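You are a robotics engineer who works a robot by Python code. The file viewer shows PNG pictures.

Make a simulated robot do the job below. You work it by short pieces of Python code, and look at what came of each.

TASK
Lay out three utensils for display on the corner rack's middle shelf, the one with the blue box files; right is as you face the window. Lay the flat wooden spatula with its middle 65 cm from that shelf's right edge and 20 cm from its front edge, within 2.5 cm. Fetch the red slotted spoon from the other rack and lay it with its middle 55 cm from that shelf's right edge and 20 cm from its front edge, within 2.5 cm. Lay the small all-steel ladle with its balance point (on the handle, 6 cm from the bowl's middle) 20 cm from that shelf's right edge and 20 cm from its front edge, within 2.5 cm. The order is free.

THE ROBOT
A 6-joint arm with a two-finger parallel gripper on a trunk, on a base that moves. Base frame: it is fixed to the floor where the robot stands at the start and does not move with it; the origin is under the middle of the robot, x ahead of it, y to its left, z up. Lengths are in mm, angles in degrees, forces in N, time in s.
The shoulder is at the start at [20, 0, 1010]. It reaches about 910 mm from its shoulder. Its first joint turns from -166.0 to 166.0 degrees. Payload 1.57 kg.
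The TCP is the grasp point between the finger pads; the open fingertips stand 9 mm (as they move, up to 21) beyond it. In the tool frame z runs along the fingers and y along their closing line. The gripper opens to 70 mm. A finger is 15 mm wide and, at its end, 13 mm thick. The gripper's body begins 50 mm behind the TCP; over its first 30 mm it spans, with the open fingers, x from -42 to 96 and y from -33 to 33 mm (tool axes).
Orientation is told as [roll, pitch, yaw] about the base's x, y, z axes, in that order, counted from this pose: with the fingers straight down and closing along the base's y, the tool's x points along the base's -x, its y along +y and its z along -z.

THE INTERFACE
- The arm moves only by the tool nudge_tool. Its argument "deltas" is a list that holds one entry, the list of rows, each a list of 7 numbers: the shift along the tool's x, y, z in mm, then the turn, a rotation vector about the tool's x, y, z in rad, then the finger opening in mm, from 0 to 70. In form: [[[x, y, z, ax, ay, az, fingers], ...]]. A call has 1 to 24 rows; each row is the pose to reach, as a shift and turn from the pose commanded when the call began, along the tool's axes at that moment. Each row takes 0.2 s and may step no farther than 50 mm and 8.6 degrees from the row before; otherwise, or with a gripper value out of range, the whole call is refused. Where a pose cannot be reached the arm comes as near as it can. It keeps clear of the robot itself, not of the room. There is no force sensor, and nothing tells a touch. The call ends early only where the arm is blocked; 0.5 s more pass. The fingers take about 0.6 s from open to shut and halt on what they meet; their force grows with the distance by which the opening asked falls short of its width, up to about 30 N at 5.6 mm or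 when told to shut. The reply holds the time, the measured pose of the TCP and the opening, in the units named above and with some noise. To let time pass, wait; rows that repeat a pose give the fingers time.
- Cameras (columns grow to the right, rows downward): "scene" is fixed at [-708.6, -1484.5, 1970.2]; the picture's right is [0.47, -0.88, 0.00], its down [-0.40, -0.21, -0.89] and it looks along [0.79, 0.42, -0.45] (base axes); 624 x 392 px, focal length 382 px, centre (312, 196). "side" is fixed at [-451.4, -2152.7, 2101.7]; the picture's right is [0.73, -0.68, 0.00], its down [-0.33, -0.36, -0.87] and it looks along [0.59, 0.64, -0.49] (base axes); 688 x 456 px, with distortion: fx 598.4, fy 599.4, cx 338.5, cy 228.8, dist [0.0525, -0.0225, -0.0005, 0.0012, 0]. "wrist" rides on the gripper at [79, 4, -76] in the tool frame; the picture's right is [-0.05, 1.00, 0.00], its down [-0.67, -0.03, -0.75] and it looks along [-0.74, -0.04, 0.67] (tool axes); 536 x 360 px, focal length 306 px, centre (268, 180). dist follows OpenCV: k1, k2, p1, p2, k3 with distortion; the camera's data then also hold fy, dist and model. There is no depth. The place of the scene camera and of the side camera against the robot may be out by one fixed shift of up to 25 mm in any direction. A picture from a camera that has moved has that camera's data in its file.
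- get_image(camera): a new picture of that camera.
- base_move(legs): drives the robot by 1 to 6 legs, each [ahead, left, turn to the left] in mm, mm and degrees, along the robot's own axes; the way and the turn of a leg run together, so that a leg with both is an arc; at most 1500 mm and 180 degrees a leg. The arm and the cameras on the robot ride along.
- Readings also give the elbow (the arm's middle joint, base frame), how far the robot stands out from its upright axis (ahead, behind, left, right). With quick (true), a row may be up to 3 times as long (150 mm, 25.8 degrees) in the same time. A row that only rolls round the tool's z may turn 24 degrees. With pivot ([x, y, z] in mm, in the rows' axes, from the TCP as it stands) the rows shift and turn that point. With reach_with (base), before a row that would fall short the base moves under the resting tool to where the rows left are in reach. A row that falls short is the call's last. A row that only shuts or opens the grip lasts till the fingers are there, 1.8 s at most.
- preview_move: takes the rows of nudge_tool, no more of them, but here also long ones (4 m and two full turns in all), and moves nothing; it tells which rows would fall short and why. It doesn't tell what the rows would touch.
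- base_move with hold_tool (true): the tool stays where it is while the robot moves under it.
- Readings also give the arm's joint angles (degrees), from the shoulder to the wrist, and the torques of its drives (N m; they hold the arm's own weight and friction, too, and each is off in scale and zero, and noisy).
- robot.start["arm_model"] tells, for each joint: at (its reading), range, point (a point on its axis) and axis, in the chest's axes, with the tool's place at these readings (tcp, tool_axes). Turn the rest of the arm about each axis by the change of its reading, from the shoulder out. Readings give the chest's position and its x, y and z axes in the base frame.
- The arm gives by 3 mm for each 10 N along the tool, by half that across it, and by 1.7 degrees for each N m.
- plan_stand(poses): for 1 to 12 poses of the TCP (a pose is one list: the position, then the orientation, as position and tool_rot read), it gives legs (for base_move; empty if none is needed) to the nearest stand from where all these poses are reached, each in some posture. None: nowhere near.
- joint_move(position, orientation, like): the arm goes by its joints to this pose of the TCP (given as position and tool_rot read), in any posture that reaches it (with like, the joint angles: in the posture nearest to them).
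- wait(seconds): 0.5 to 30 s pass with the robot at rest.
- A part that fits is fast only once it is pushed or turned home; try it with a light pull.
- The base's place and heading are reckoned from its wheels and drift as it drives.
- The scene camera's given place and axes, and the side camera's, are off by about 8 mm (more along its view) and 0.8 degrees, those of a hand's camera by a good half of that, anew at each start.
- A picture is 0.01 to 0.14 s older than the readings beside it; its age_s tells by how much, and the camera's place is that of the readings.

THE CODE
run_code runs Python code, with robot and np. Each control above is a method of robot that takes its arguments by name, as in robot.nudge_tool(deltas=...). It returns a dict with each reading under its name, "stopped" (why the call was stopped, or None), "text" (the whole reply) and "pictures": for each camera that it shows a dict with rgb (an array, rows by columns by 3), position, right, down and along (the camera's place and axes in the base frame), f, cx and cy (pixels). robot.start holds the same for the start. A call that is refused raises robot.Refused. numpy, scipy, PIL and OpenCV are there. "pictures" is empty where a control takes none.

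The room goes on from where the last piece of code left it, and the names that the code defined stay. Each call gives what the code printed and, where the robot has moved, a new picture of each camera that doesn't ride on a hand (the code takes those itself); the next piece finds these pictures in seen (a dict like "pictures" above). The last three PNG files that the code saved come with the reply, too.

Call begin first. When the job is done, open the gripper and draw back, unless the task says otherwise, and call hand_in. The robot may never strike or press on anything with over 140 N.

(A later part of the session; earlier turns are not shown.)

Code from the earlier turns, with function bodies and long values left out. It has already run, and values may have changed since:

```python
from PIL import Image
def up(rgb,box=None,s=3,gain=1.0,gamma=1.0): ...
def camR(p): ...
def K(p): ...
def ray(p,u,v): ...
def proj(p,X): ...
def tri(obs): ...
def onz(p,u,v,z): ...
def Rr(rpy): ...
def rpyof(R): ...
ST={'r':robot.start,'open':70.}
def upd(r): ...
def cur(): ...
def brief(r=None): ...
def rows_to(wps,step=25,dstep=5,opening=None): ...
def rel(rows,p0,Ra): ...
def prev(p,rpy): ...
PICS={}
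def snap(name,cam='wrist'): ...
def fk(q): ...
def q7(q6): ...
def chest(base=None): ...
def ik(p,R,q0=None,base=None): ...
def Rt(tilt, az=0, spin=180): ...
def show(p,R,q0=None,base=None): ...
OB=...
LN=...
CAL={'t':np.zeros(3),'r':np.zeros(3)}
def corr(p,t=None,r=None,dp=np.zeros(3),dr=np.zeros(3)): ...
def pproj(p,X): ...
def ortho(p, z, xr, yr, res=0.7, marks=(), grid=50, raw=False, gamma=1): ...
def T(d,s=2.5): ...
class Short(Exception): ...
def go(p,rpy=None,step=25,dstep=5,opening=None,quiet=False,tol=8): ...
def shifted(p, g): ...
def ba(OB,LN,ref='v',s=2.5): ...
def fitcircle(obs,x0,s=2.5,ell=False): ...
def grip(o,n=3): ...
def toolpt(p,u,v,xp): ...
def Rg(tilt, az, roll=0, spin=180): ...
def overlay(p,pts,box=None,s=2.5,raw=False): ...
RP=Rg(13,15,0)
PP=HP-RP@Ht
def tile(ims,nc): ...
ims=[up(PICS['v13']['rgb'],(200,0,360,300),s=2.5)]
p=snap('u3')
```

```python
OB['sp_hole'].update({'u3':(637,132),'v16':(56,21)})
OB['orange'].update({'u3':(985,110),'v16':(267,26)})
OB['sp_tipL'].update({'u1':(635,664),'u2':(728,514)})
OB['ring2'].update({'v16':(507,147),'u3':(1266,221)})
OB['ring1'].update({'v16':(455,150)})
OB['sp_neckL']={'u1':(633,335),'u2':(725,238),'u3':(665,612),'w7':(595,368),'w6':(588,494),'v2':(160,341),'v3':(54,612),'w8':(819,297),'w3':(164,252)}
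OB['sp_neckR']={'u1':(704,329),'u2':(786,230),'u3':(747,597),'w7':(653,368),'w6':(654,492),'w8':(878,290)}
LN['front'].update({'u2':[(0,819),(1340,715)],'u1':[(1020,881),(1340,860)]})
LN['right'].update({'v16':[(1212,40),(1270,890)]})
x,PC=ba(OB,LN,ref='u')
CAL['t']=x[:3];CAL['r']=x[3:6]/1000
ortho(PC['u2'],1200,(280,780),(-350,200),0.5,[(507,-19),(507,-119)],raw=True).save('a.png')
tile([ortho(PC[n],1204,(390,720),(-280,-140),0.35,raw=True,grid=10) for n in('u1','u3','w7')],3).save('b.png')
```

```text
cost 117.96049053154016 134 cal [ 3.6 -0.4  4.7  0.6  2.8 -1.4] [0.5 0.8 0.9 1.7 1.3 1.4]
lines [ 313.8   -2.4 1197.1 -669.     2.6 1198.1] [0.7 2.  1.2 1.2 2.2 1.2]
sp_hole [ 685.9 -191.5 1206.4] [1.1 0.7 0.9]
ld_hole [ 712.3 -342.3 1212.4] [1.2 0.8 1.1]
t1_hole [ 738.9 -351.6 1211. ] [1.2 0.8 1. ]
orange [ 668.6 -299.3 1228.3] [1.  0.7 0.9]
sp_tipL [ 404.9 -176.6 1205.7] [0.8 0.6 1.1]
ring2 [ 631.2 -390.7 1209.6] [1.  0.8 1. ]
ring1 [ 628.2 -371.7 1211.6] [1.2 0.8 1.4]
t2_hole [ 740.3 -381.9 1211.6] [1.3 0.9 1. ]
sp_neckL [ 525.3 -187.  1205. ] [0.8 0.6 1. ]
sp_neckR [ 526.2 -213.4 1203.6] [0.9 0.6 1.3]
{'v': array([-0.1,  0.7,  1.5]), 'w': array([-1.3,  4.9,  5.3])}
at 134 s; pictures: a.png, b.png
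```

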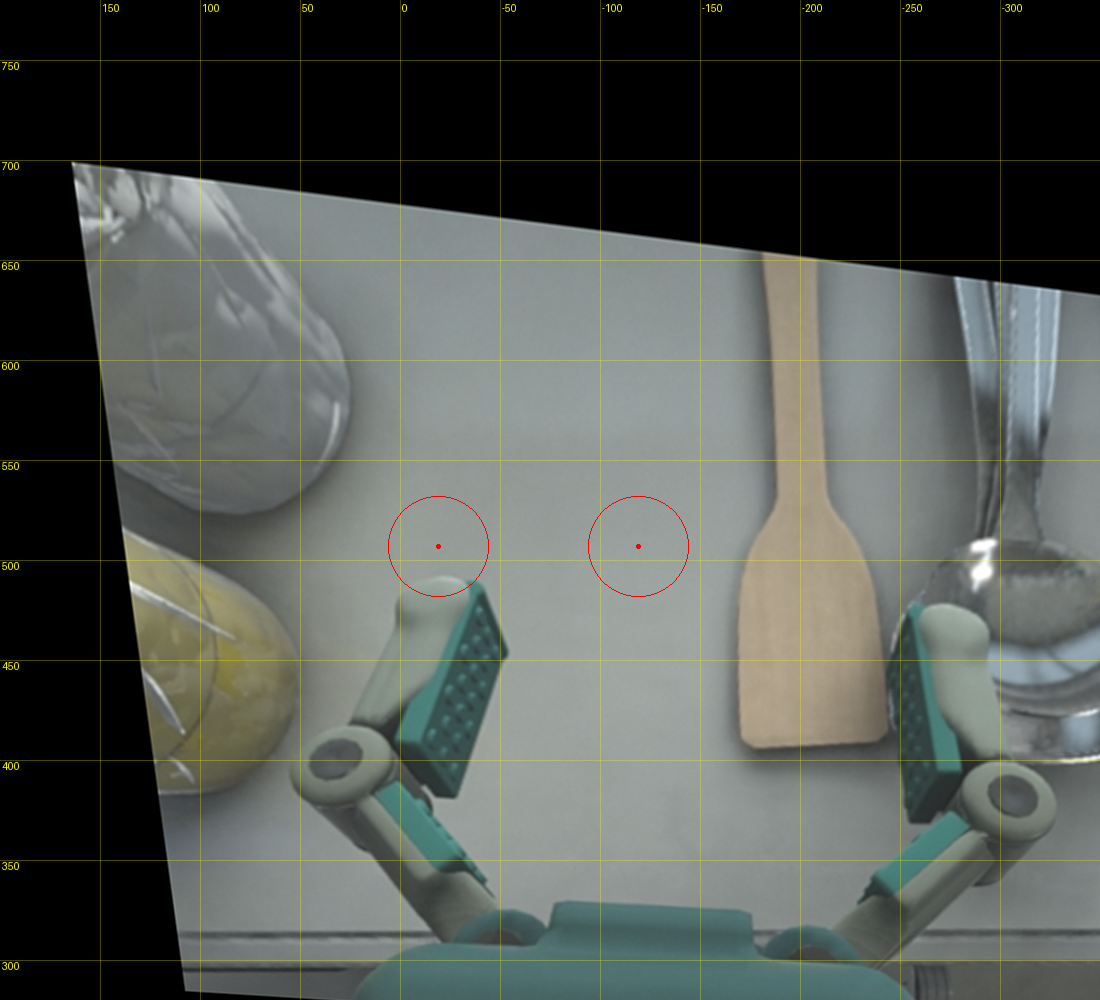

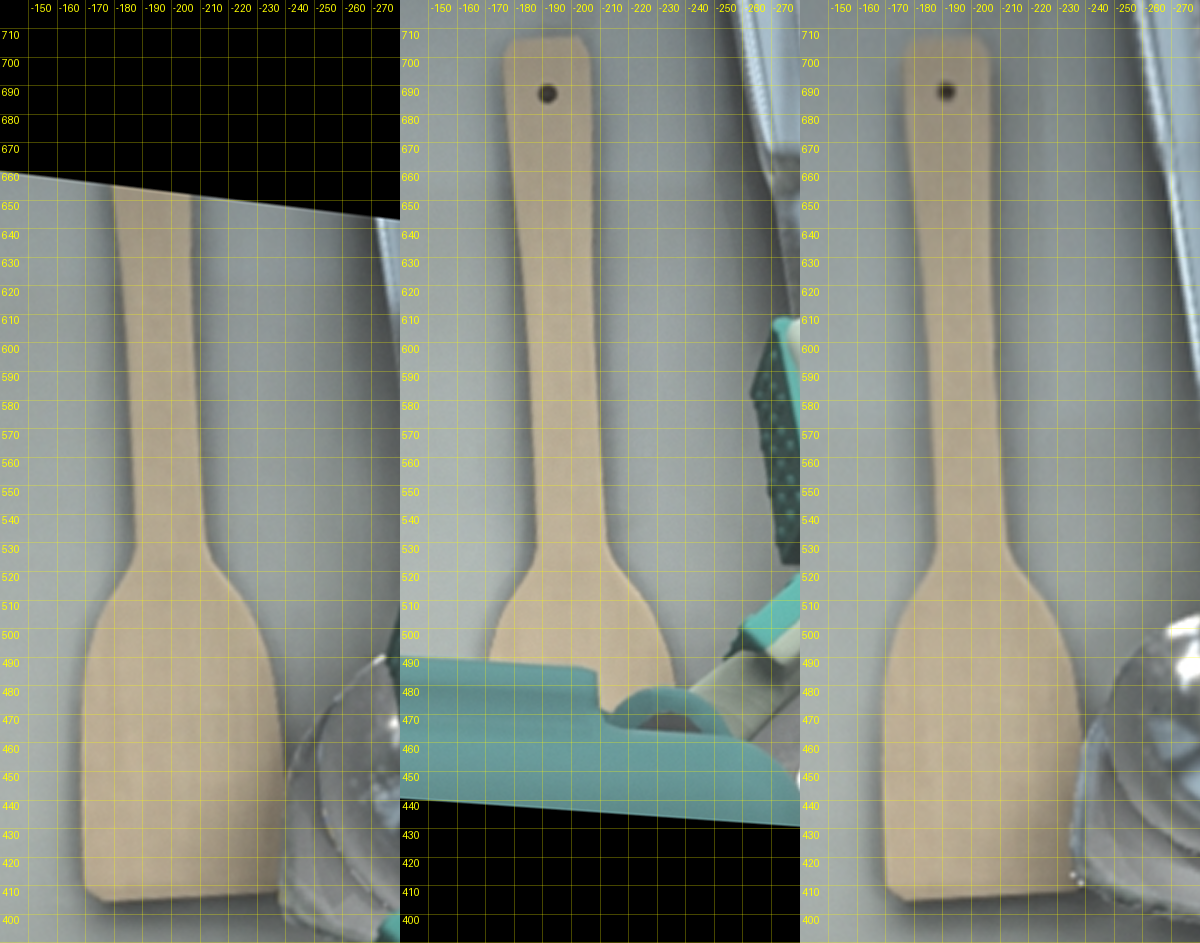

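```python
def shift(d,step=3,wait=.5,opening=None):
    R=cur()[1];d=np.array(d,float);n=int(max(1,np.ceil(np.linalg.norm(d)/step)))
    if opening is not None: ST['open']=opening
    r=upd(robot.nudge_tool(deltas=[[[*map(float,R.T@d*i/n),0,0,0,float(ST['open'])] for i in range(1,n+1)]]))
    if r['stopped'] or 'out of reach' in r['text']: print(r['text']); raise Short()
    if wait: upd(robot.wait(seconds=wait))
    r=ST['r']; print(r['position'],r['tool_rot'],r['opening'],r['joint torques']); return r
RS=Rt(12,3,179.9)
go([530,-135,1290],RS,opening=24)
go([535,-135,1228],RS,step=12); upd(robot.wait(seconds=1)); print(ST['r']['position'],ST['r']['joint torques'])
t0=ST['r']['joint torques'][1]
for i in range(10):
    r=shift([0,0,-1.5])
    if r['joint torques'][1]>t0+1.5: break
shift([0,0,25],step=8)
```

```text
t 136.7 pos [530.6, -134.6, 1291.4] rot [-0.2, 11.8, -177.1] open 24.5 q [-23.6, 34.2, 0.0, 29.5, -4.0, 105.1, -160.7] base [-25.8, -354.6, 0.2] stopped None
t 138.2 pos [533.6, -133.6, 1228.9] rot [0.0, 12.1, -177.1] open 24.5 q [-23.7, 26.7, 0.0, 53.2, -4.3, 88.8, -159.5] base [-25.9, -354.6, 0.2] stopped None
[533.7, -133.7, 1229.3] [-0.07, -21.49, -1.07, -7.44, -0.17, -0.13, 0.1]
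[533.3, -133.2, 1228.0] [0.0, 12.1, -177.1] 24.5 [-0.06, -21.67, -1.3, -7.64, -0.17, -0.14, 0.11]
[534.5, -134.0, 1226.8] [0.0, 12.1, -177.1] 24.5 [-0.04, -21.65, -1.28, -7.6, -0.19, -0.12, 0.09]
[533.5, -135.6, 1225.5] [0.0, 12.1, -177.1] 24.5 [-0.19, -21.34, -1.2, -7.6, -0.17, -0.11, 0.11]
[533.1, -133.4, 1223.4] [0.0, 12.1, -177.1] 24.5 [-0.04, -21.17, -1.38, -7.68, -0.19, -0.14, 0.1]
[534.4, -134.0, 1221.7] [0.0, 12.1, -177.1] 24.5 [-0.05, -21.63, -1.05, -7.8, -0.18, -0.14, 0.09]
[534.4, -136.0, 1221.1] [0.0, 12.2, -177.1] 24.5 [-0.46, -19.97, -1.11, -6.57, -0.02, 0.2, 0.1]
[534.8, -133.9, 1243.6] [0.0, 12.1, -177.1] 24.5 [0.0, -22.13, -1.06, -7.36, -0.17, -0.17, 0.11]
at 147 s; pictures: scene, side
```

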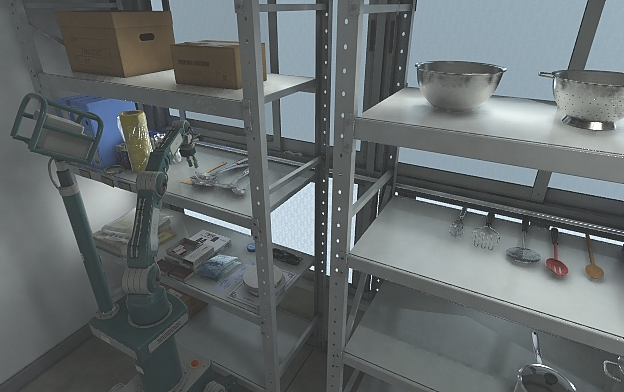

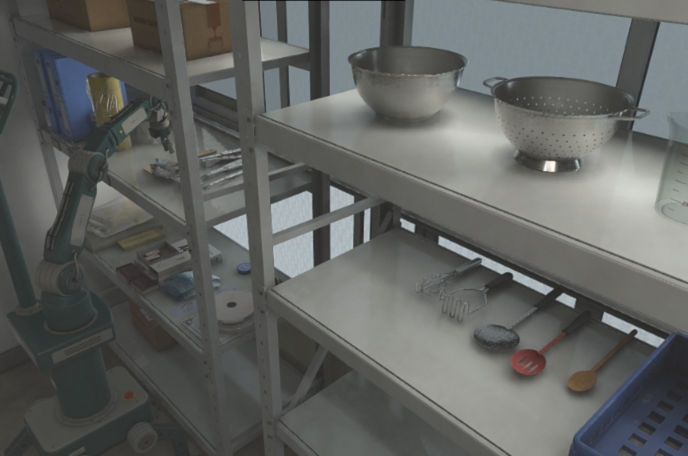

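```python
go([540,-199.3,1246],RS,opening=38); upd(robot.wait(seconds=.5))
go([540,-199.3,1227],RS,step=6); upd(robot.wait(seconds=.5)); brief()
d=np.array([540,-199.3,1221.8])-cur()[0]; shift(d,step=2)
p=snap('u4'); overlay(p,[[545,-199,1204.5],[565,-198,1204.5],[525.3,-187,1205],[526,-213,1204]]).save('a.png')
```

```text
t 147.9 pos [536.4, -198.5, 1245.3] rot [0.1, 12.0, -177.1] open 38.5 q [-17.2, 23.7, 0.0, 54.9, -3.0, 89.7, -165.9] base [-25.9, -354.6, 0.2] stopped None
t 149.7 pos [542.4, -198.7, 1228.3] rot [0.1, 12.0, -177.1] open 38.5 q [-17.0, 23.6, 0.0, 57.8, -3.0, 86.8, -166.0] base [-25.9, -354.6, 0.2] stopped None
t 150.2 pos [540.9, -200.3, 1229.2] rot [0.1, 12.0, -177.1] open 38.5 q [-16.9, 23.5, 0.0, 58.1, -2.9, 86.7, -166.1] base [-25.9, -354.6, 0.2] stopped None
[541.3, -200.2, 1221.2] [0.1, 12.0, -177.1] 38.5 [-0.14, -20.51, -1.17, -7.81, -0.13, -0.16, 0.11]
at 152 s; pictures: scene, side, a.png
```

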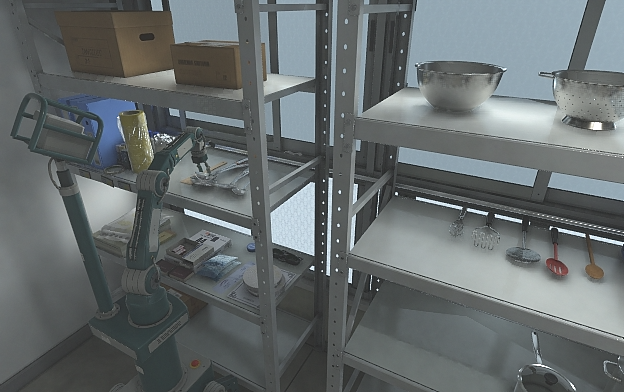

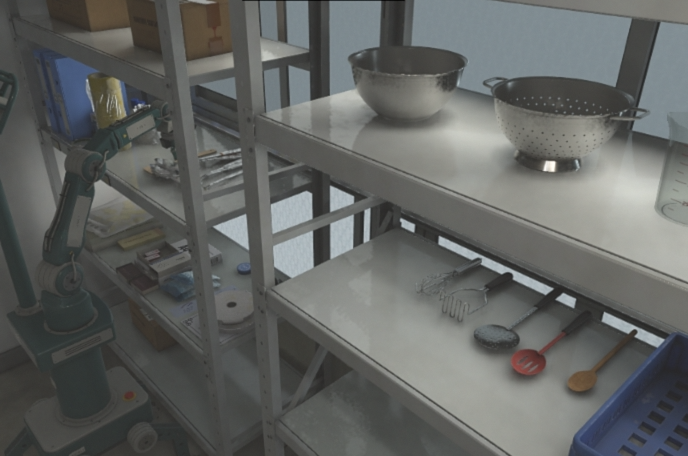

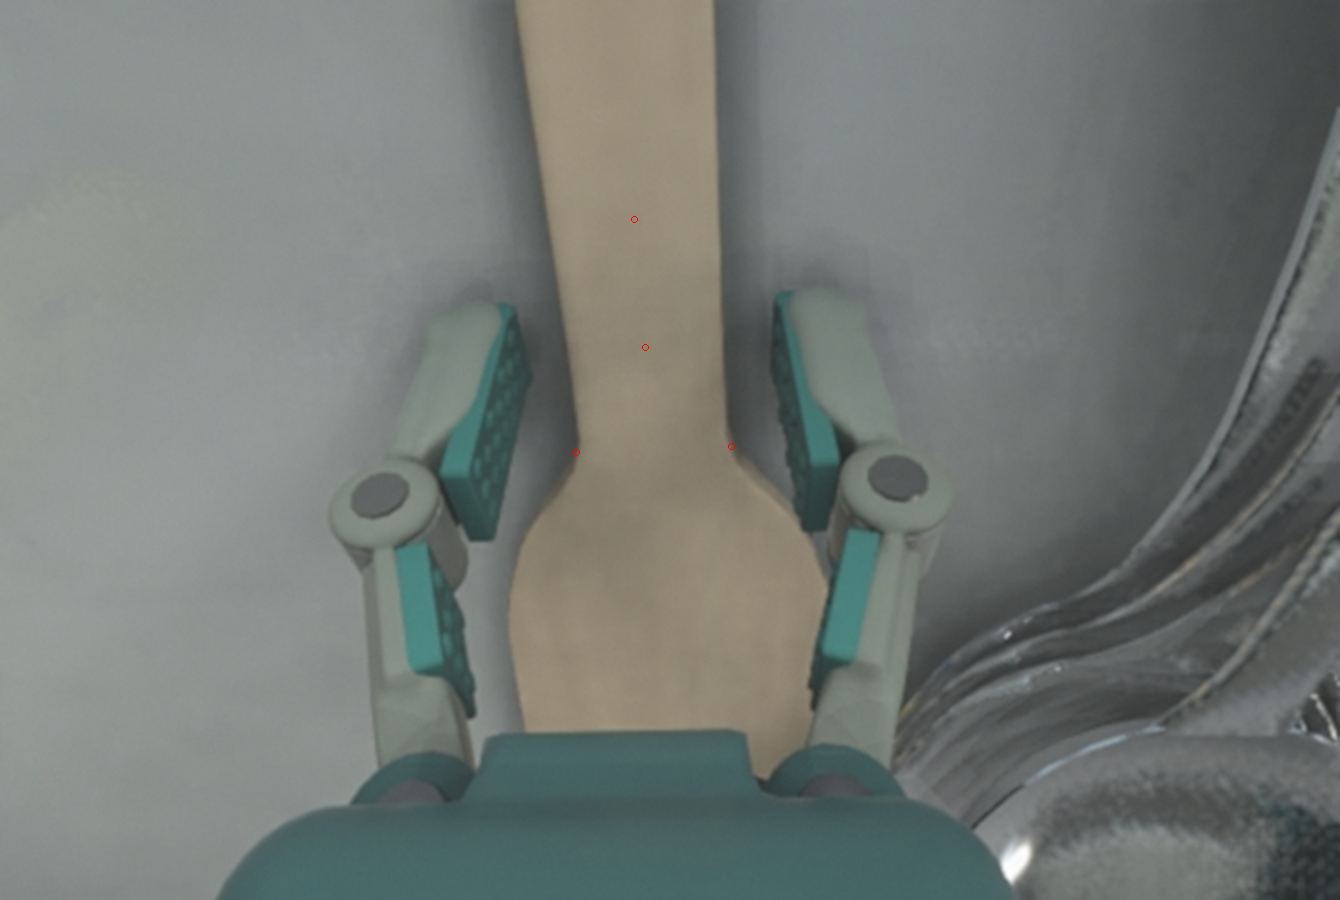

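```python
grip(28,3); grip(0,5); brief(); print(ST['r']['joint torques']); P2=cur()[0]
p=snap('u5'); a=up(p['rgb'],s=1.5)
shift([0,3,7],step=2)
p=snap('u6'); b=up(p['rgb'],s=1.5)
shift([0,35,3],step=6)
p=snap('u7'); c=up(p['rgb'],s=1.5)
tile([a,b,c],2).save('a.png')
```

```text
opening 28.5
opening 25.0
t 154.4 pos [541.0, -200.3, 1221.3] rot [0.2, 12.1, -177.1] open 25.0 q [-16.9, 23.1, 0.0, 59.7, -3.0, 85.5, -166.0] base [-25.9, -354.6, 0.2] stopped None
[0.36, -18.92, -1.21, -7.03, -0.28, 0.16, 0.11]
[542.4, -198.1, 1227.5] [0.2, 12.0, -177.1] 22.7 [-0.16, -20.45, -1.14, -7.3, -0.23, -0.19, 0.13]
[543.6, -161.1, 1232.4] [0.2, 12.0, -177.1] 22.7 [0.04, -21.94, -1.16, -7.86, -0.19, -0.13, 0.09]
at 158 s; pictures: scene, side, a.png
```

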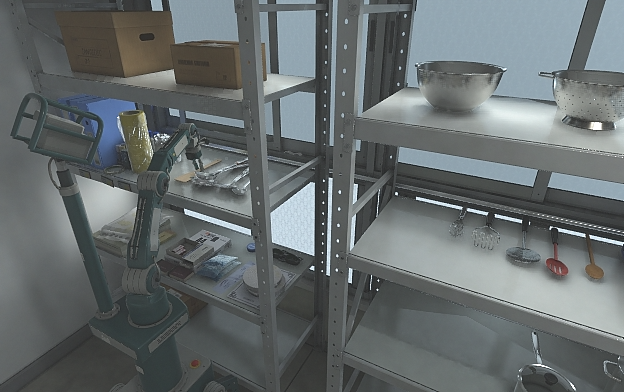

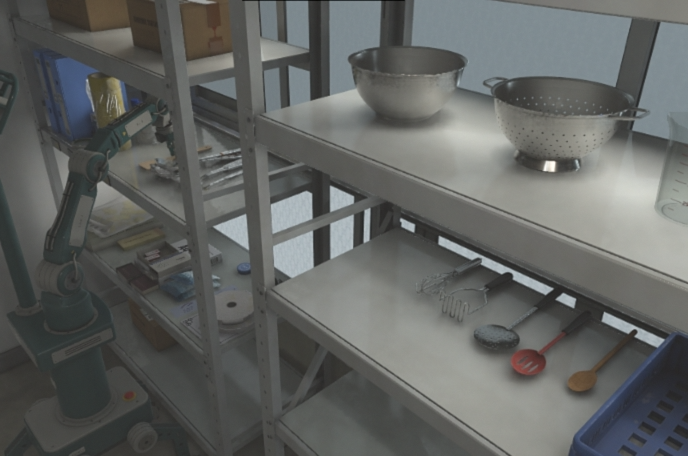

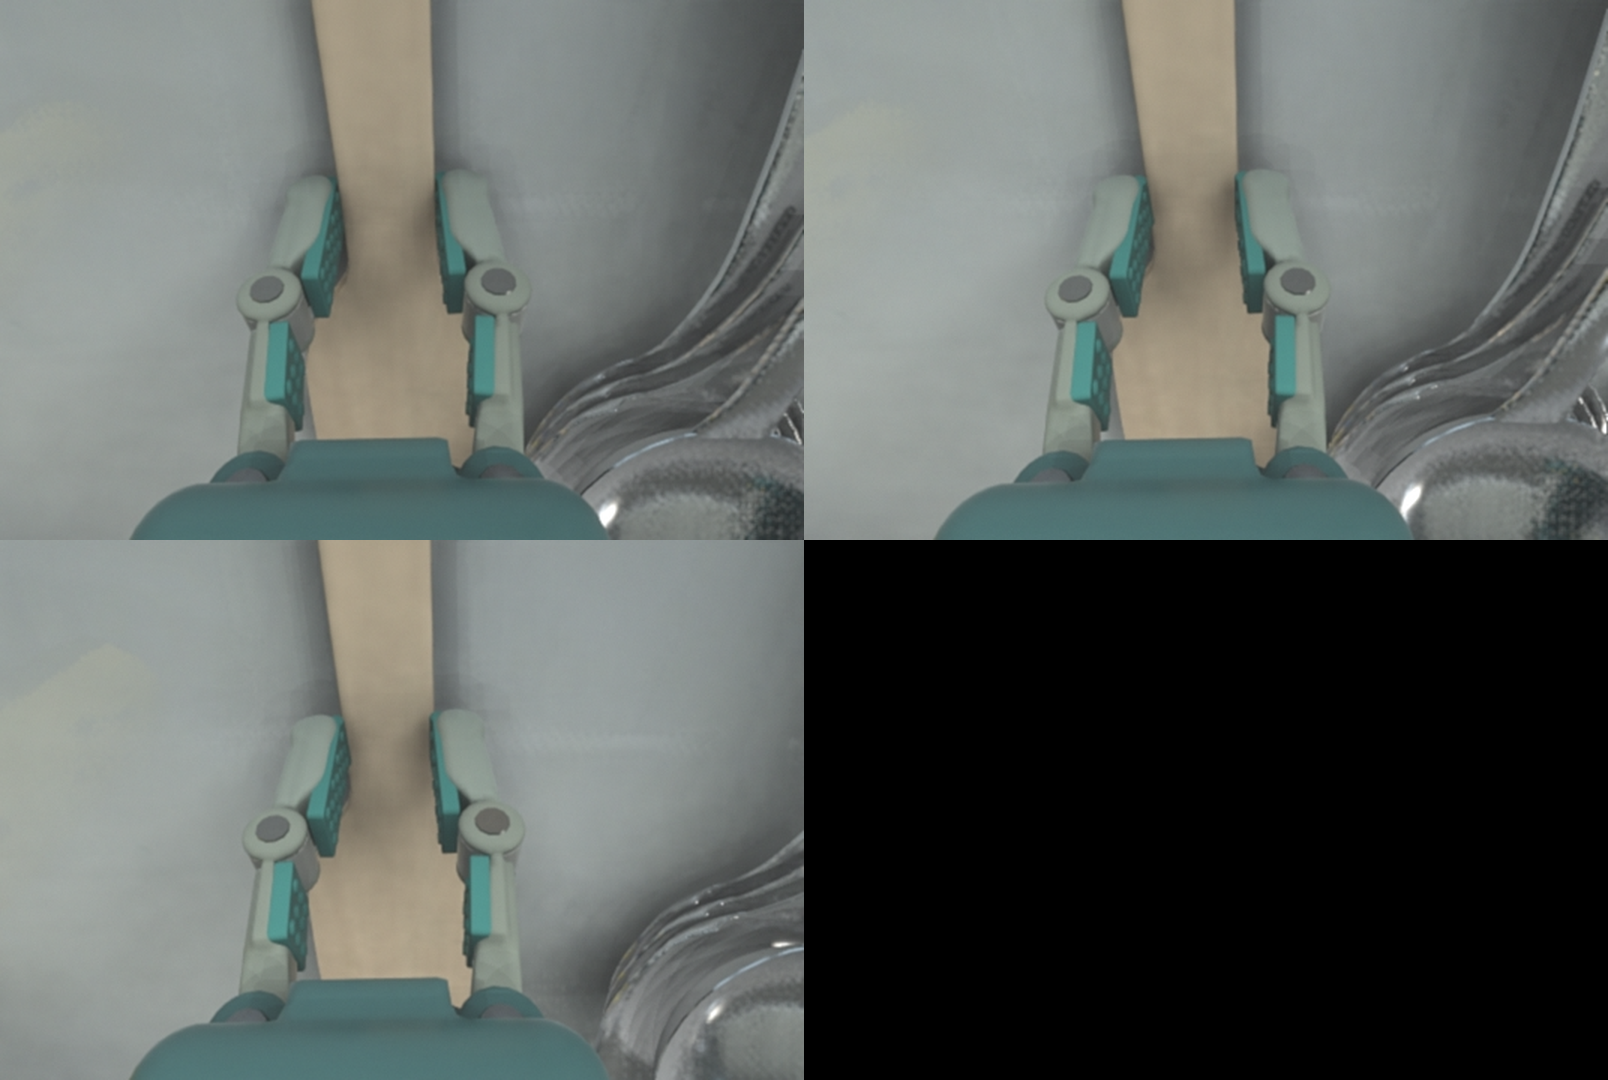

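```python
def woodrow(p,v):
    r=p['rgb'][v-1:v+2].astype(float).mean(0); a=(r[:,0]-r[:,2]); a=np.clip((a+2)/(np.percentile(a[245:270],50)+2),0,1); a[:180]=0;a[340:]=0; a[a<.25]=0
    return a.sum(),(a*np.arange(len(a))).sum()/a.sum()
for n in('u4','u5','u6','u7'): print(n,[np.round(woodrow(PICS[n],v),1) for v in(3,30,60,90,110)])
tile([up(PICS[n]['rgb'],(170,0,350,310),s=2.4) for n in('u4','u5','u6','u7')],4).save('a.png')
tile([up(seen['scene']['rgb'],(160,130,250,200),s=9),up(seen['side']['rgb'],(125,115,215,185),s=9)],2).save('b.png')
```

```text
u4 [array([ 78.7, 245.2]), array([ 75.4, 247.7]), array([ 71.7, 250.5]), array([ 67.6, 253.2]), array([ 64.3, 254.8])]
u5 [array([ 78.5, 247. ]), array([ 74.6, 249.2]), array([ 70.6, 251.9]), array([ 67.5, 254.4]), array([ 64.5, 256.2])]
u6 [array([ 74.3, 249.2]), array([ 70.7, 251.1]), array([ 67.2, 253.6]), array([ 63.7, 255.9]), array([ 60. , 257.5])]
u7 [array([ 74. , 249.3]), array([ 70.2, 251.3]), array([ 67.8, 253.6]), array([ 62.8, 255.7]), array([ 60.2, 257.4])]
at 158 s; pictures: a.png, b.png
```

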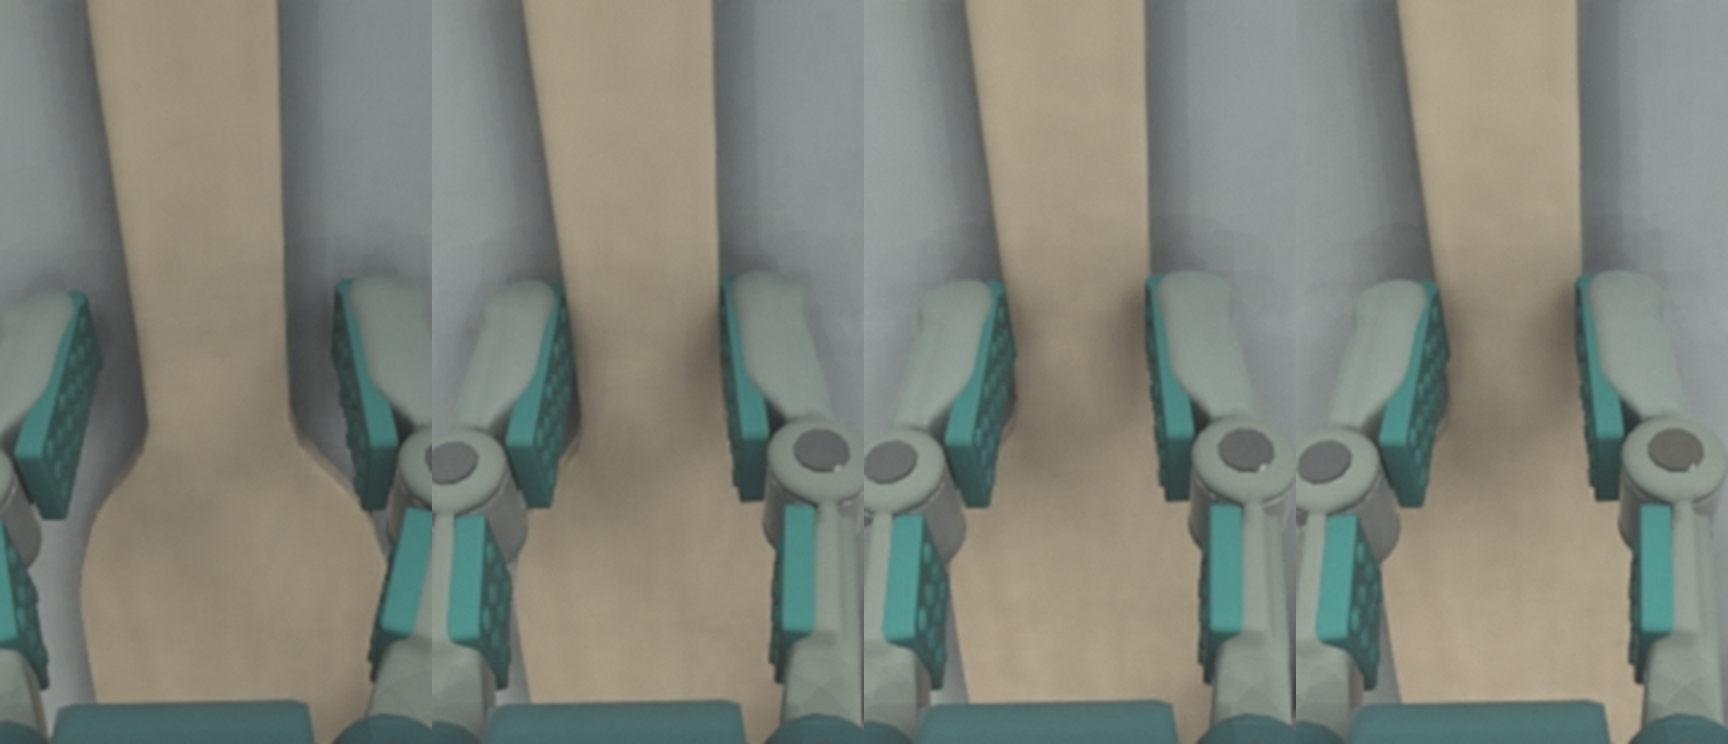

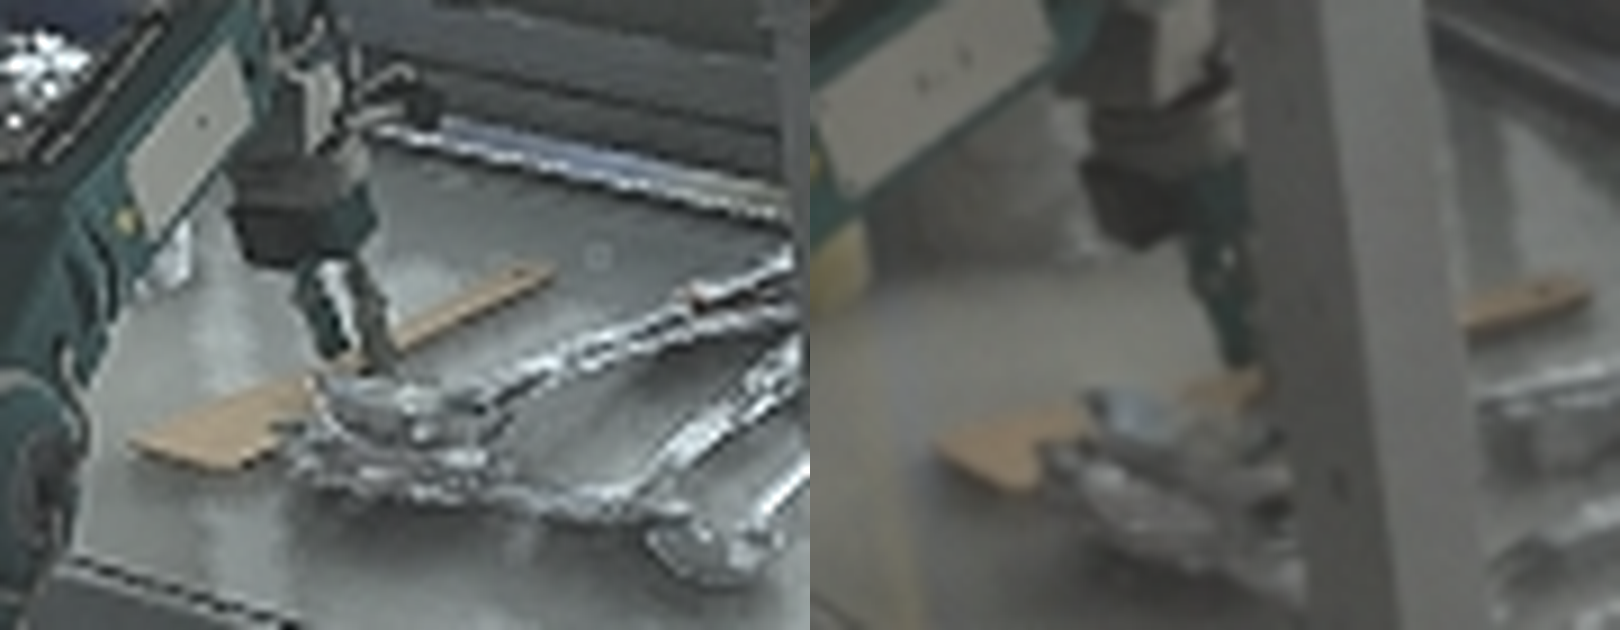

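```python
shift([0,0,-5.5],step=2); p=snap('u8'); print([np.round(woodrow(p,v),1) for v in(3,30,60,90,110)])
grip(33,4); p=snap('u9'); print([np.round(woodrow(p,v),1) for v in(3,30,60,90,110)])
shift([0,0,1222.8-cur()[0][2]],step=2); p=snap('u10'); print([np.round(woodrow(p,v),1) for v in(3,30,60,90,110)])
grip(0,8); upd(robot.wait(seconds=1)); brief(); print(ST['r']['joint torques']); p=snap('u11'); print([np.round(woodrow(p,v),1) for v in(3,30,60,90,110)])
P2=cur()[0]
shift([0,0,8],step=1.5); p=snap('u12'); print([np.round(woodrow(p,v),1) for v in(3,30,60,90,110)])
tile([up(PICS[n]['rgb'],(170,0,350,310),s=2.4) for n in('u9','u10','u11','u12')],4).save('a.png')
```

```text
[543.6, -161.4, 1228.3] [0.3, 12.0, -177.1] 22.7 [0.08, -19.46, -1.11, -7.08, -0.16, -0.17, 0.12]
[array([ 73.7, 249.6]), array([ 70.5, 251.5]), array([ 67.5, 253.8]), array([ 63.1, 256.2]), array([ 59.7, 257.8])]
opening 33.1
[array([ 74.7, 249.7]), array([ 71.3, 251.7]), array([ 68.1, 254. ]), array([ 64.3, 256.5]), array([ 60.7, 257.8])]
[542.5, -162.0, 1221.7] [0.0, 12.0, -177.1] 33.1 [-0.1, -21.08, -1.21, -7.75, -0.18, -0.15, 0.1]
[array([ 78.1, 250.7]), array([ 74.4, 252.9]), array([ 70.9, 255. ]), array([ 67.2, 257.6]), array([ 64.2, 258.9])]
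opening 25.1
t 165.2 pos [543.0, -160.3, 1222.2] rot [0.0, 12.0, -177.1] open 25.1 q [-20.8, 26.1, 0.0, 55.1, -3.7, 87.3, -162.2] base [-25.9, -354.6, 0.2] stopped None
[-0.01, -19.76, -1.06, -7.07, -0.09, 0.01, 0.06]
[array([ 78. , 247.4]), array([ 74.8, 249.6]), array([ 70.7, 252.1]), array([ 67.1, 254.6]), array([ 64.3, 256.2])]
[542.4, -160.6, 1228.7] [0.0, 11.9, -177.1] 25.1 [-0.13, -21.82, -1.27, -7.83, -0.17, -0.16, 0.09]
[array([ 77.8, 247.6]), array([ 75.2, 249.7]), array([ 70.8, 252. ]), array([ 67.2, 254.6]), array([ 64.4, 256.2])]
at 167 s; pictures: scene, side, a.png
```

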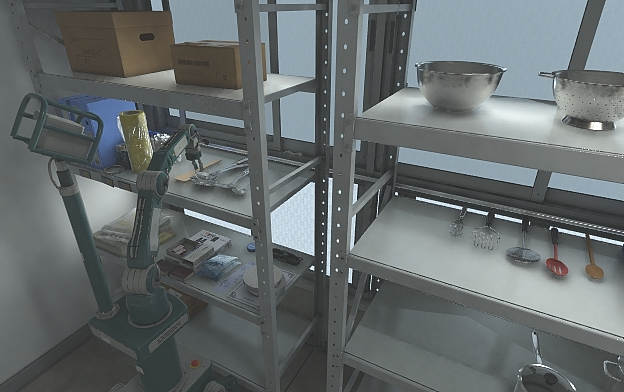

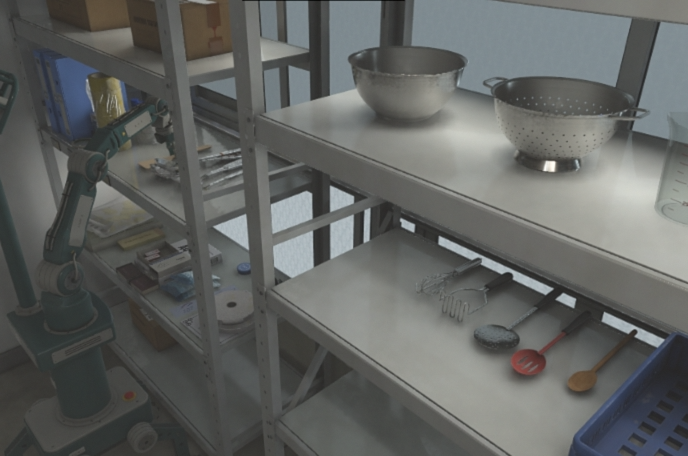

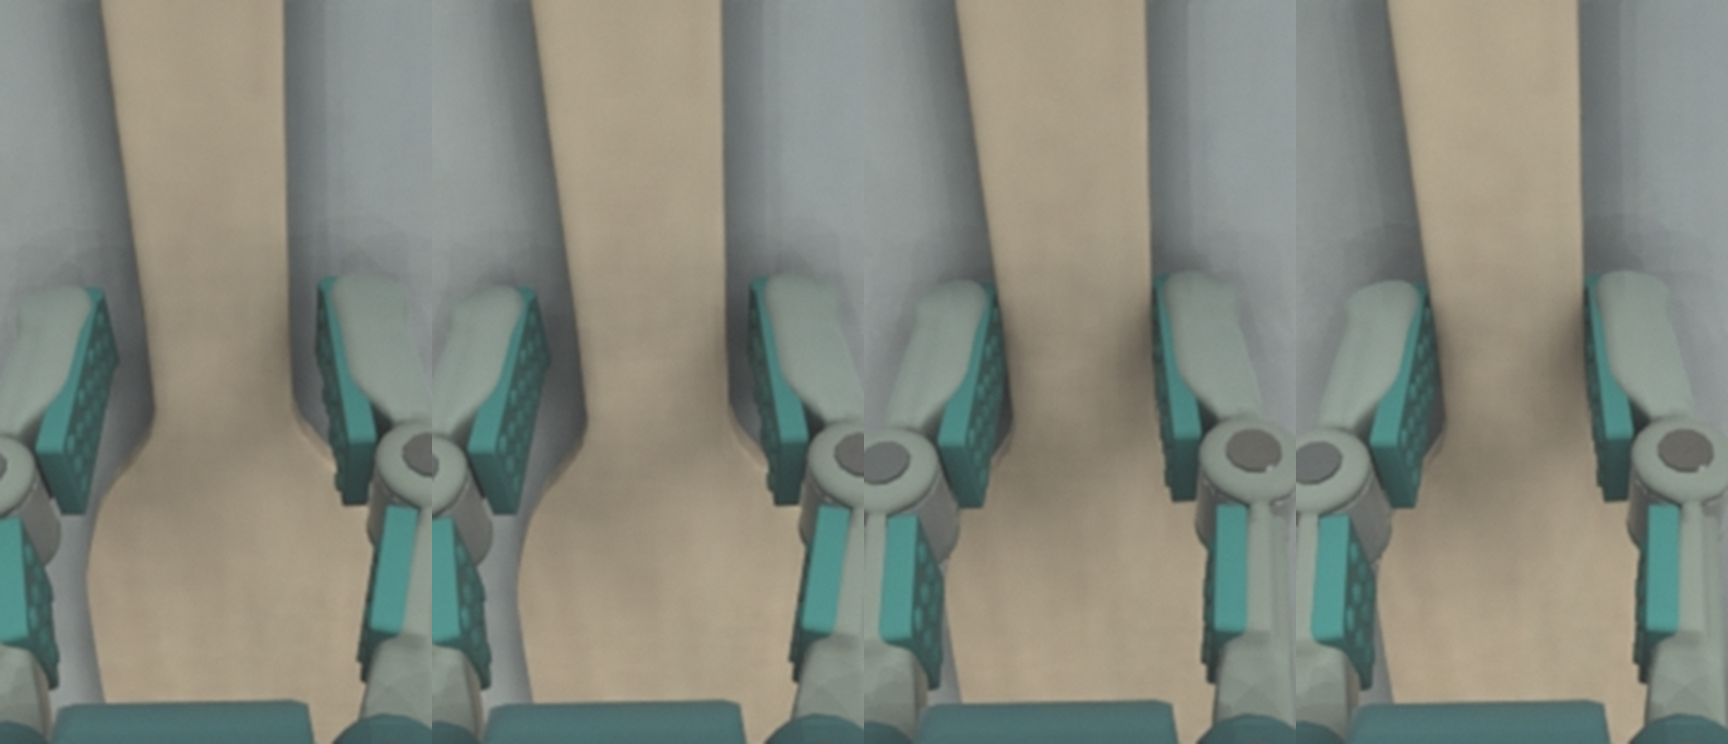

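```python
for uv in[(243,95),(225,30),(235,60)]:
    o,r_=ray(PC['w8'],uv[0]/2.5,uv[1]/2.5)
    print([o+r_*(xx-o[0])/r_[0] for xx in(560,580,600)])
RS2=Rt(12,0,179.9)
go([505,-70,1238],RS2,step=12,dstep=1); upd(robot.wait(seconds=.5)); brief()
p=snap('u13'); print([np.round(woodrow(p,v),1) for v in(3,30,60,90,110)]); up(p['rgb'],s=2).save('a.png')
tile([up(robot.get_image(camera='scene')['pictures']['scene']['rgb'],(100,90,220,200),s=7),up(robot.get_image(camera='side')['pictures']['side']['rgb'],(70,65,190,175),s=7)],2).save('b.png')
```

```text
[array([ 560. ,    8.8, 1320.2]), array([ 580. ,   21.6, 1301.2]), array([ 600. ,   34.4, 1282.2])]
[array([ 560.,   -0., 1344.]), array([ 580. ,   11.9, 1327.3]), array([ 600. ,   23.9, 1310.7])]
[array([ 560. ,    3.4, 1333.5]), array([ 580. ,   15.6, 1315.8]), array([ 600. ,   27.9, 1298.1])]
t 169.4 pos [505.2, -68.0, 1239.9] rot [-0.2, 12.0, 180.1] open 25.1 q [-31.3, 28.9, 0.0, 47.8, -6.1, 92.9, -149.5] base [-26.0, -354.6, 0.2] stopped None
t 169.9 pos [505.3, -68.5, 1240.1] rot [-0.3, 12.0, 180.1] open 25.1 q [-31.3, 28.8, 0.0, 47.8, -6.0, 92.9, -149.5] base [-25.9, -354.6, 0.2] stopped None
[array([ 78.6, 247.3]), array([ 75.1, 249.5]), array([ 71.1, 251.9]), array([ 67.4, 254.5]), array([ 64.5, 256.2])]
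at 170 s; pictures: scene, side, a.png, b.png
```

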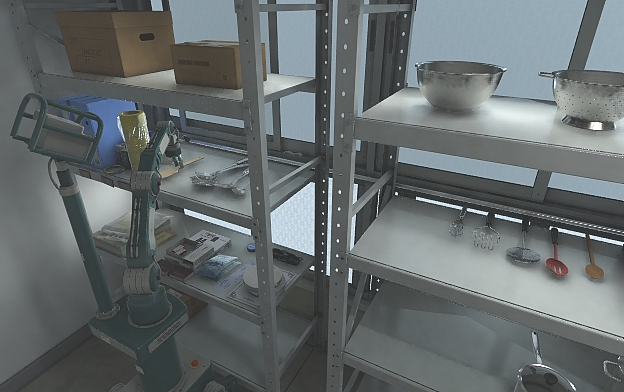

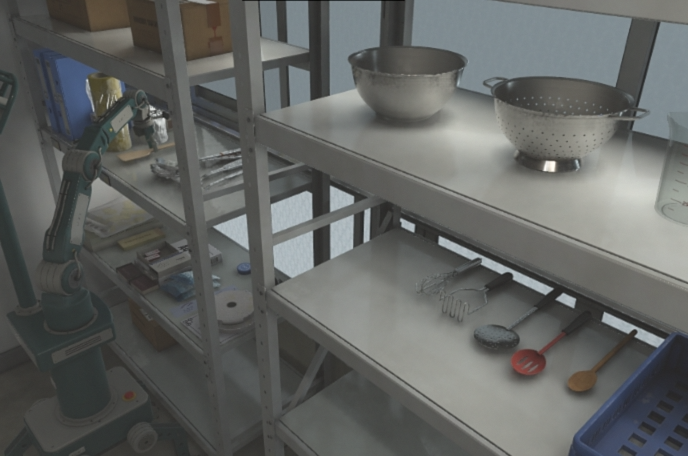

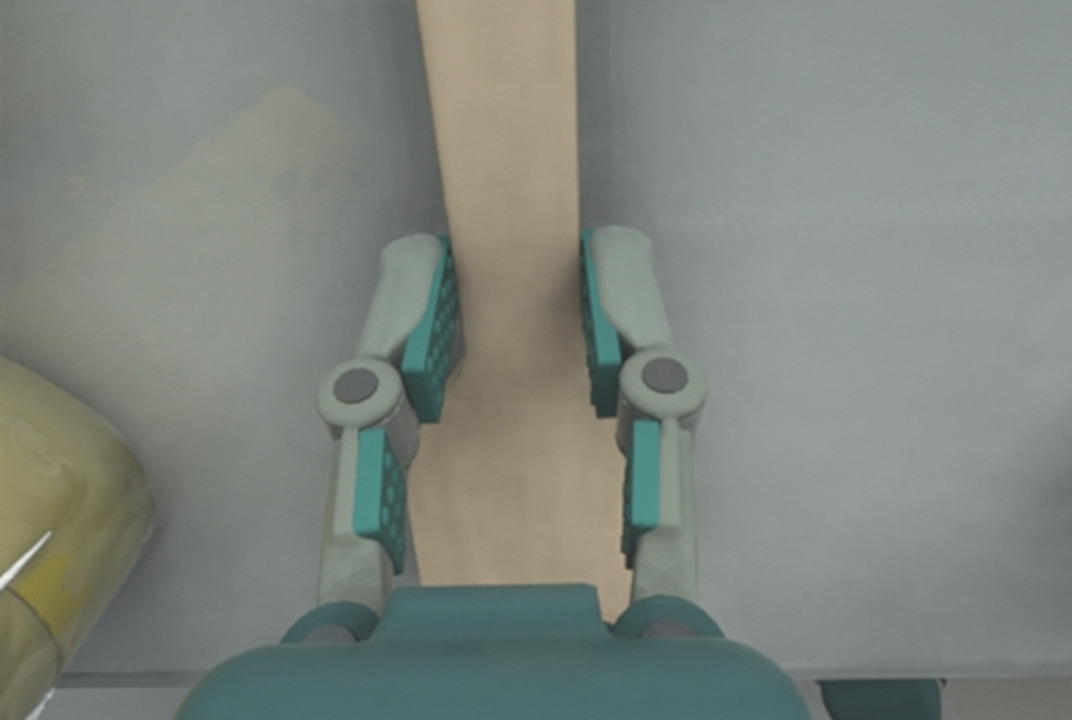

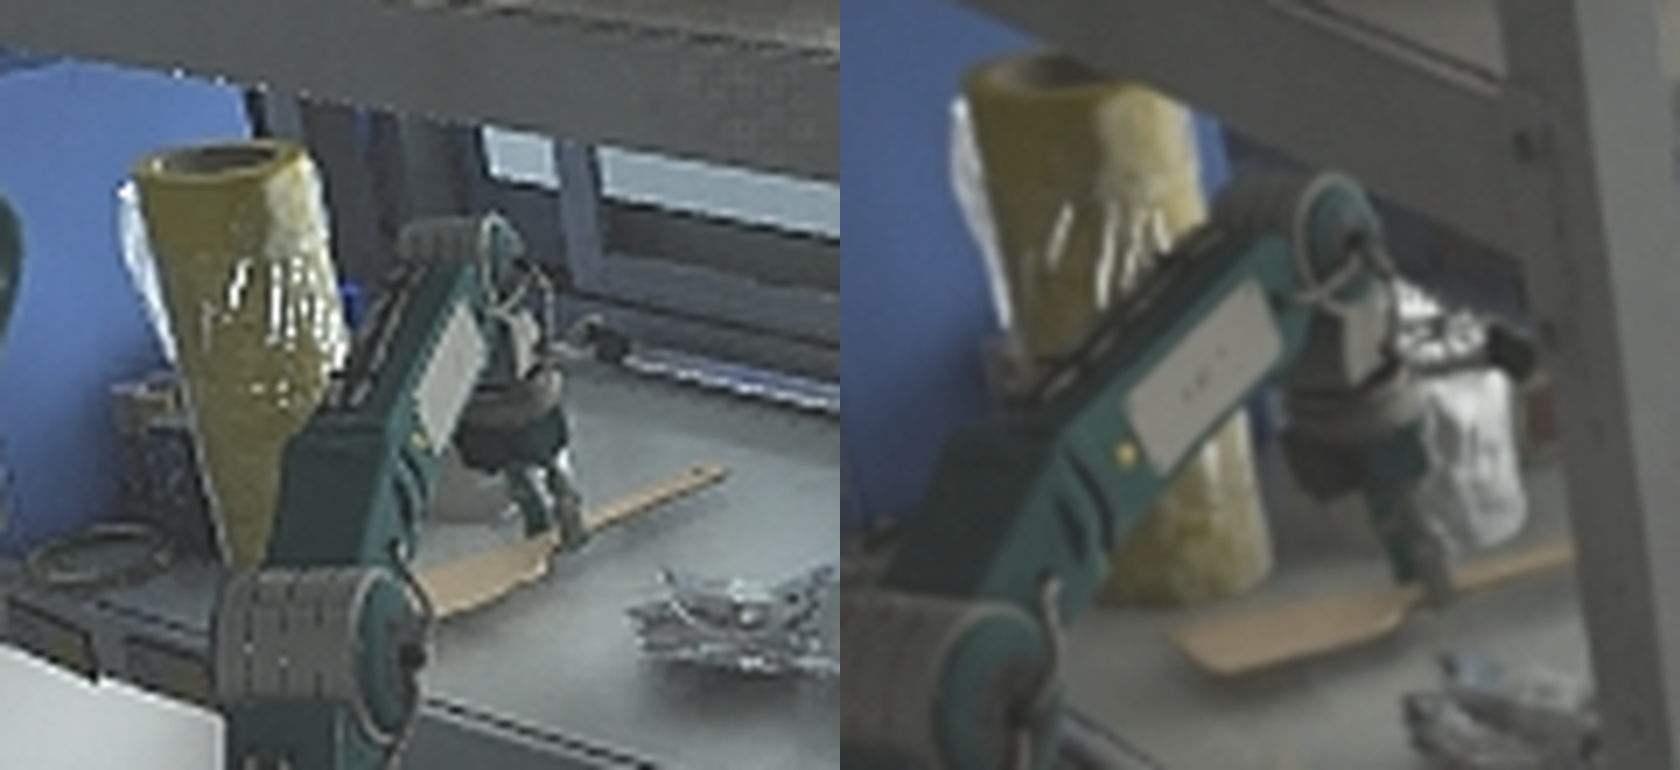

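```python
go([498,-21,1231],RS2,step=6,dstep=1); upd(robot.wait(seconds=.5)); brief(); print(ST['r']['joint torques'])
t0=ST['r']['joint torques'][1]
shift([0,0,1225-cur()[0][2]],step=2)
for i in range(5):
    r=shift([0,0,-1.2])
    if r['joint torques'][1]>t0+1.3 or r['position'][2]<1221.5: break
p=snap('u14'); print([np.round(woodrow(p,v),1) for v in(3,30,60,90,110)]); up(p['rgb'],s=2).save('a.png')
```

```text
t 172.2 pos [499.0, -23.0, 1229.0] rot [0.0, 11.9, 179.3] open 25.1 q [-35.6, 33.5, 0.0, 41.6, -7.0, 94.9, -145.0] base [-25.9, -354.6, 0.2] stopped None
t 172.7 pos [499.0, -23.1, 1228.9] rot [0.0, 11.9, 179.3] open 25.1 q [-35.6, 33.5, 0.0, 41.6, -6.9, 94.9, -145.0] base [-25.9, -354.6, 0.2] stopped None
[-0.08, -23.29, -1.2, -7.49, -0.27, -0.11, 0.11]
[498.1, -23.5, 1225.5] [0.0, 11.9, 179.3] 25.1 [-0.12, -23.09, -1.03, -7.72, -0.27, -0.12, 0.1]
[498.8, -23.6, 1224.3] [0.0, 11.9, 179.3] 25.1 [-0.19, -23.45, -1.23, -7.44, -0.25, -0.09, 0.09]
[498.8, -23.6, 1222.6] [0.0, 11.9, 179.3] 25.1 [0.05, -23.85, -1.08, -7.71, -0.25, -0.12, 0.07]
[496.7, -23.4, 1222.4] [0.0, 11.9, 179.3] 25.1 [-0.08, -23.23, -1.18, -7.66, -0.26, -0.11, 0.1]
[499.4, -23.3, 1221.3] [0.0, 11.9, 179.3] 25.1 [0.08, -22.03, -1.31, -7.37, -0.29, -0.03, 0.09]
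[array([ 78.4, 247. ]), array([ 75. , 249.4]), array([ 71.1, 251.6]), array([ 67.5, 254.3]), array([ 63.7, 256. ])]
at 178 s; pictures: scene, side, a.png
```

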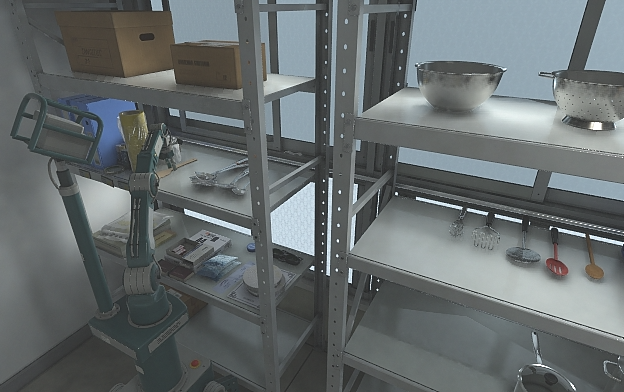

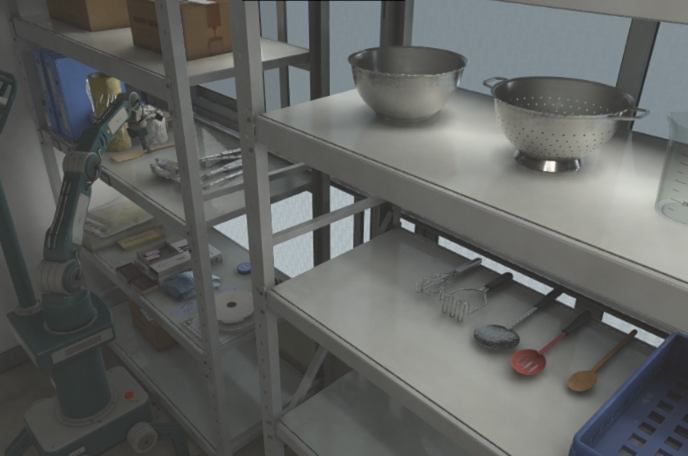

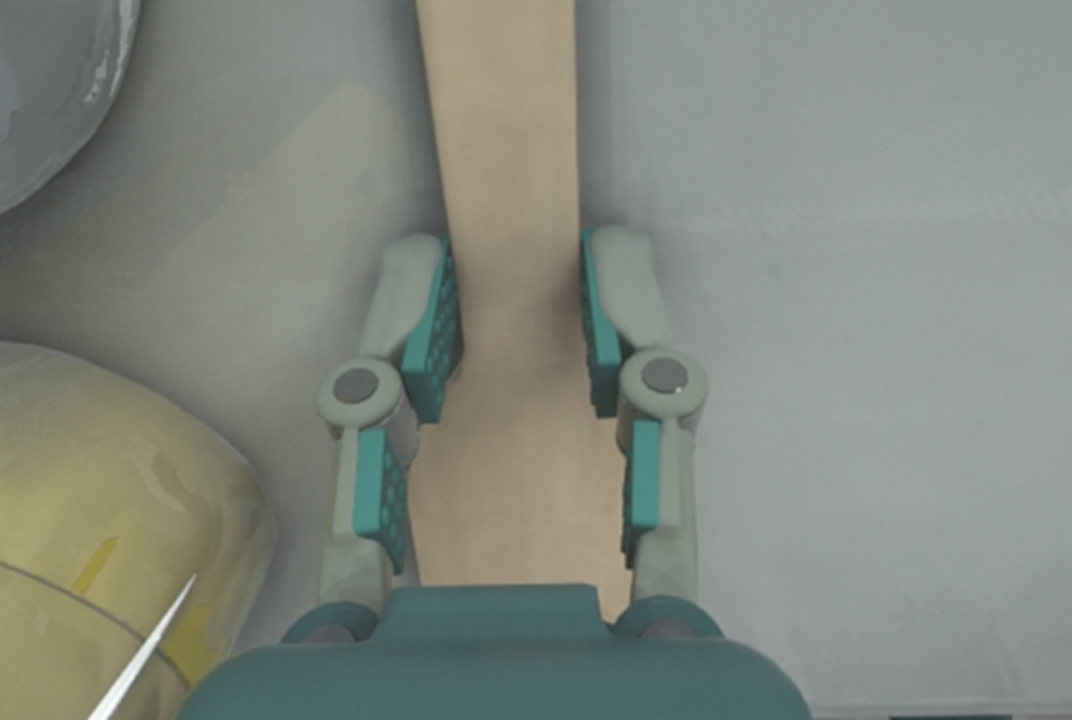

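```python
grip(35,4)
shift([0,0,22],step=5,wait=0)
go([490,-120,1275],Rt(18,0,179.9),step=15)
go([480,-110,1395],Rt(60,0,179.9),opening=70); upd(robot.wait(seconds=.8))
p=snap('u15'); ortho(p,1204,(280,780),(-450,150),0.5,[(507,-19),(507,-119)]).save('a.png')
go([400,-110,1400],Rt(60,0,179.9)); upd(robot.wait(seconds=.8))
p=snap('u16'); ortho(p,1204,(280,780),(-450,150),0.5,[(507,-19),(507,-119)]).save('b.png')
```

```text
opening 34.2
[499.1, -22.7, 1242.5] [0.1, 11.9, 179.3] 34.2 [0.11, -23.88, -1.33, -6.8, -0.26, -0.15, 0.1]
t 182.5 pos [490.2, -120.4, 1275.1] rot [0.0, 18.3, -179.8] open 34.2 q [-28.3, 18.8, 0.0, 58.0, -8.5, 86.8, -152.5] base [-25.9, -354.6, 0.2] stopped None
t 184.7 pos [482.2, -107.5, 1395.7] rot [-0.1, 59.8, -180.0] open 69.8 q [-37.5, 4.6, 0.0, 71.0, -38.6, 57.3, -135.5] base [-26.0, -354.6, 0.2] stopped None
t 186.8 pos [396.8, -112.4, 1398.7] rot [0.0, 60.1, 179.5] open 69.8 q [-46.0, -5.9, 0.0, 82.2, -45.1, 62.4, -127.4] base [-26.0, -354.6, 0.2] stopped None
at 188 s; pictures: scene, side, a.png, b.png
```

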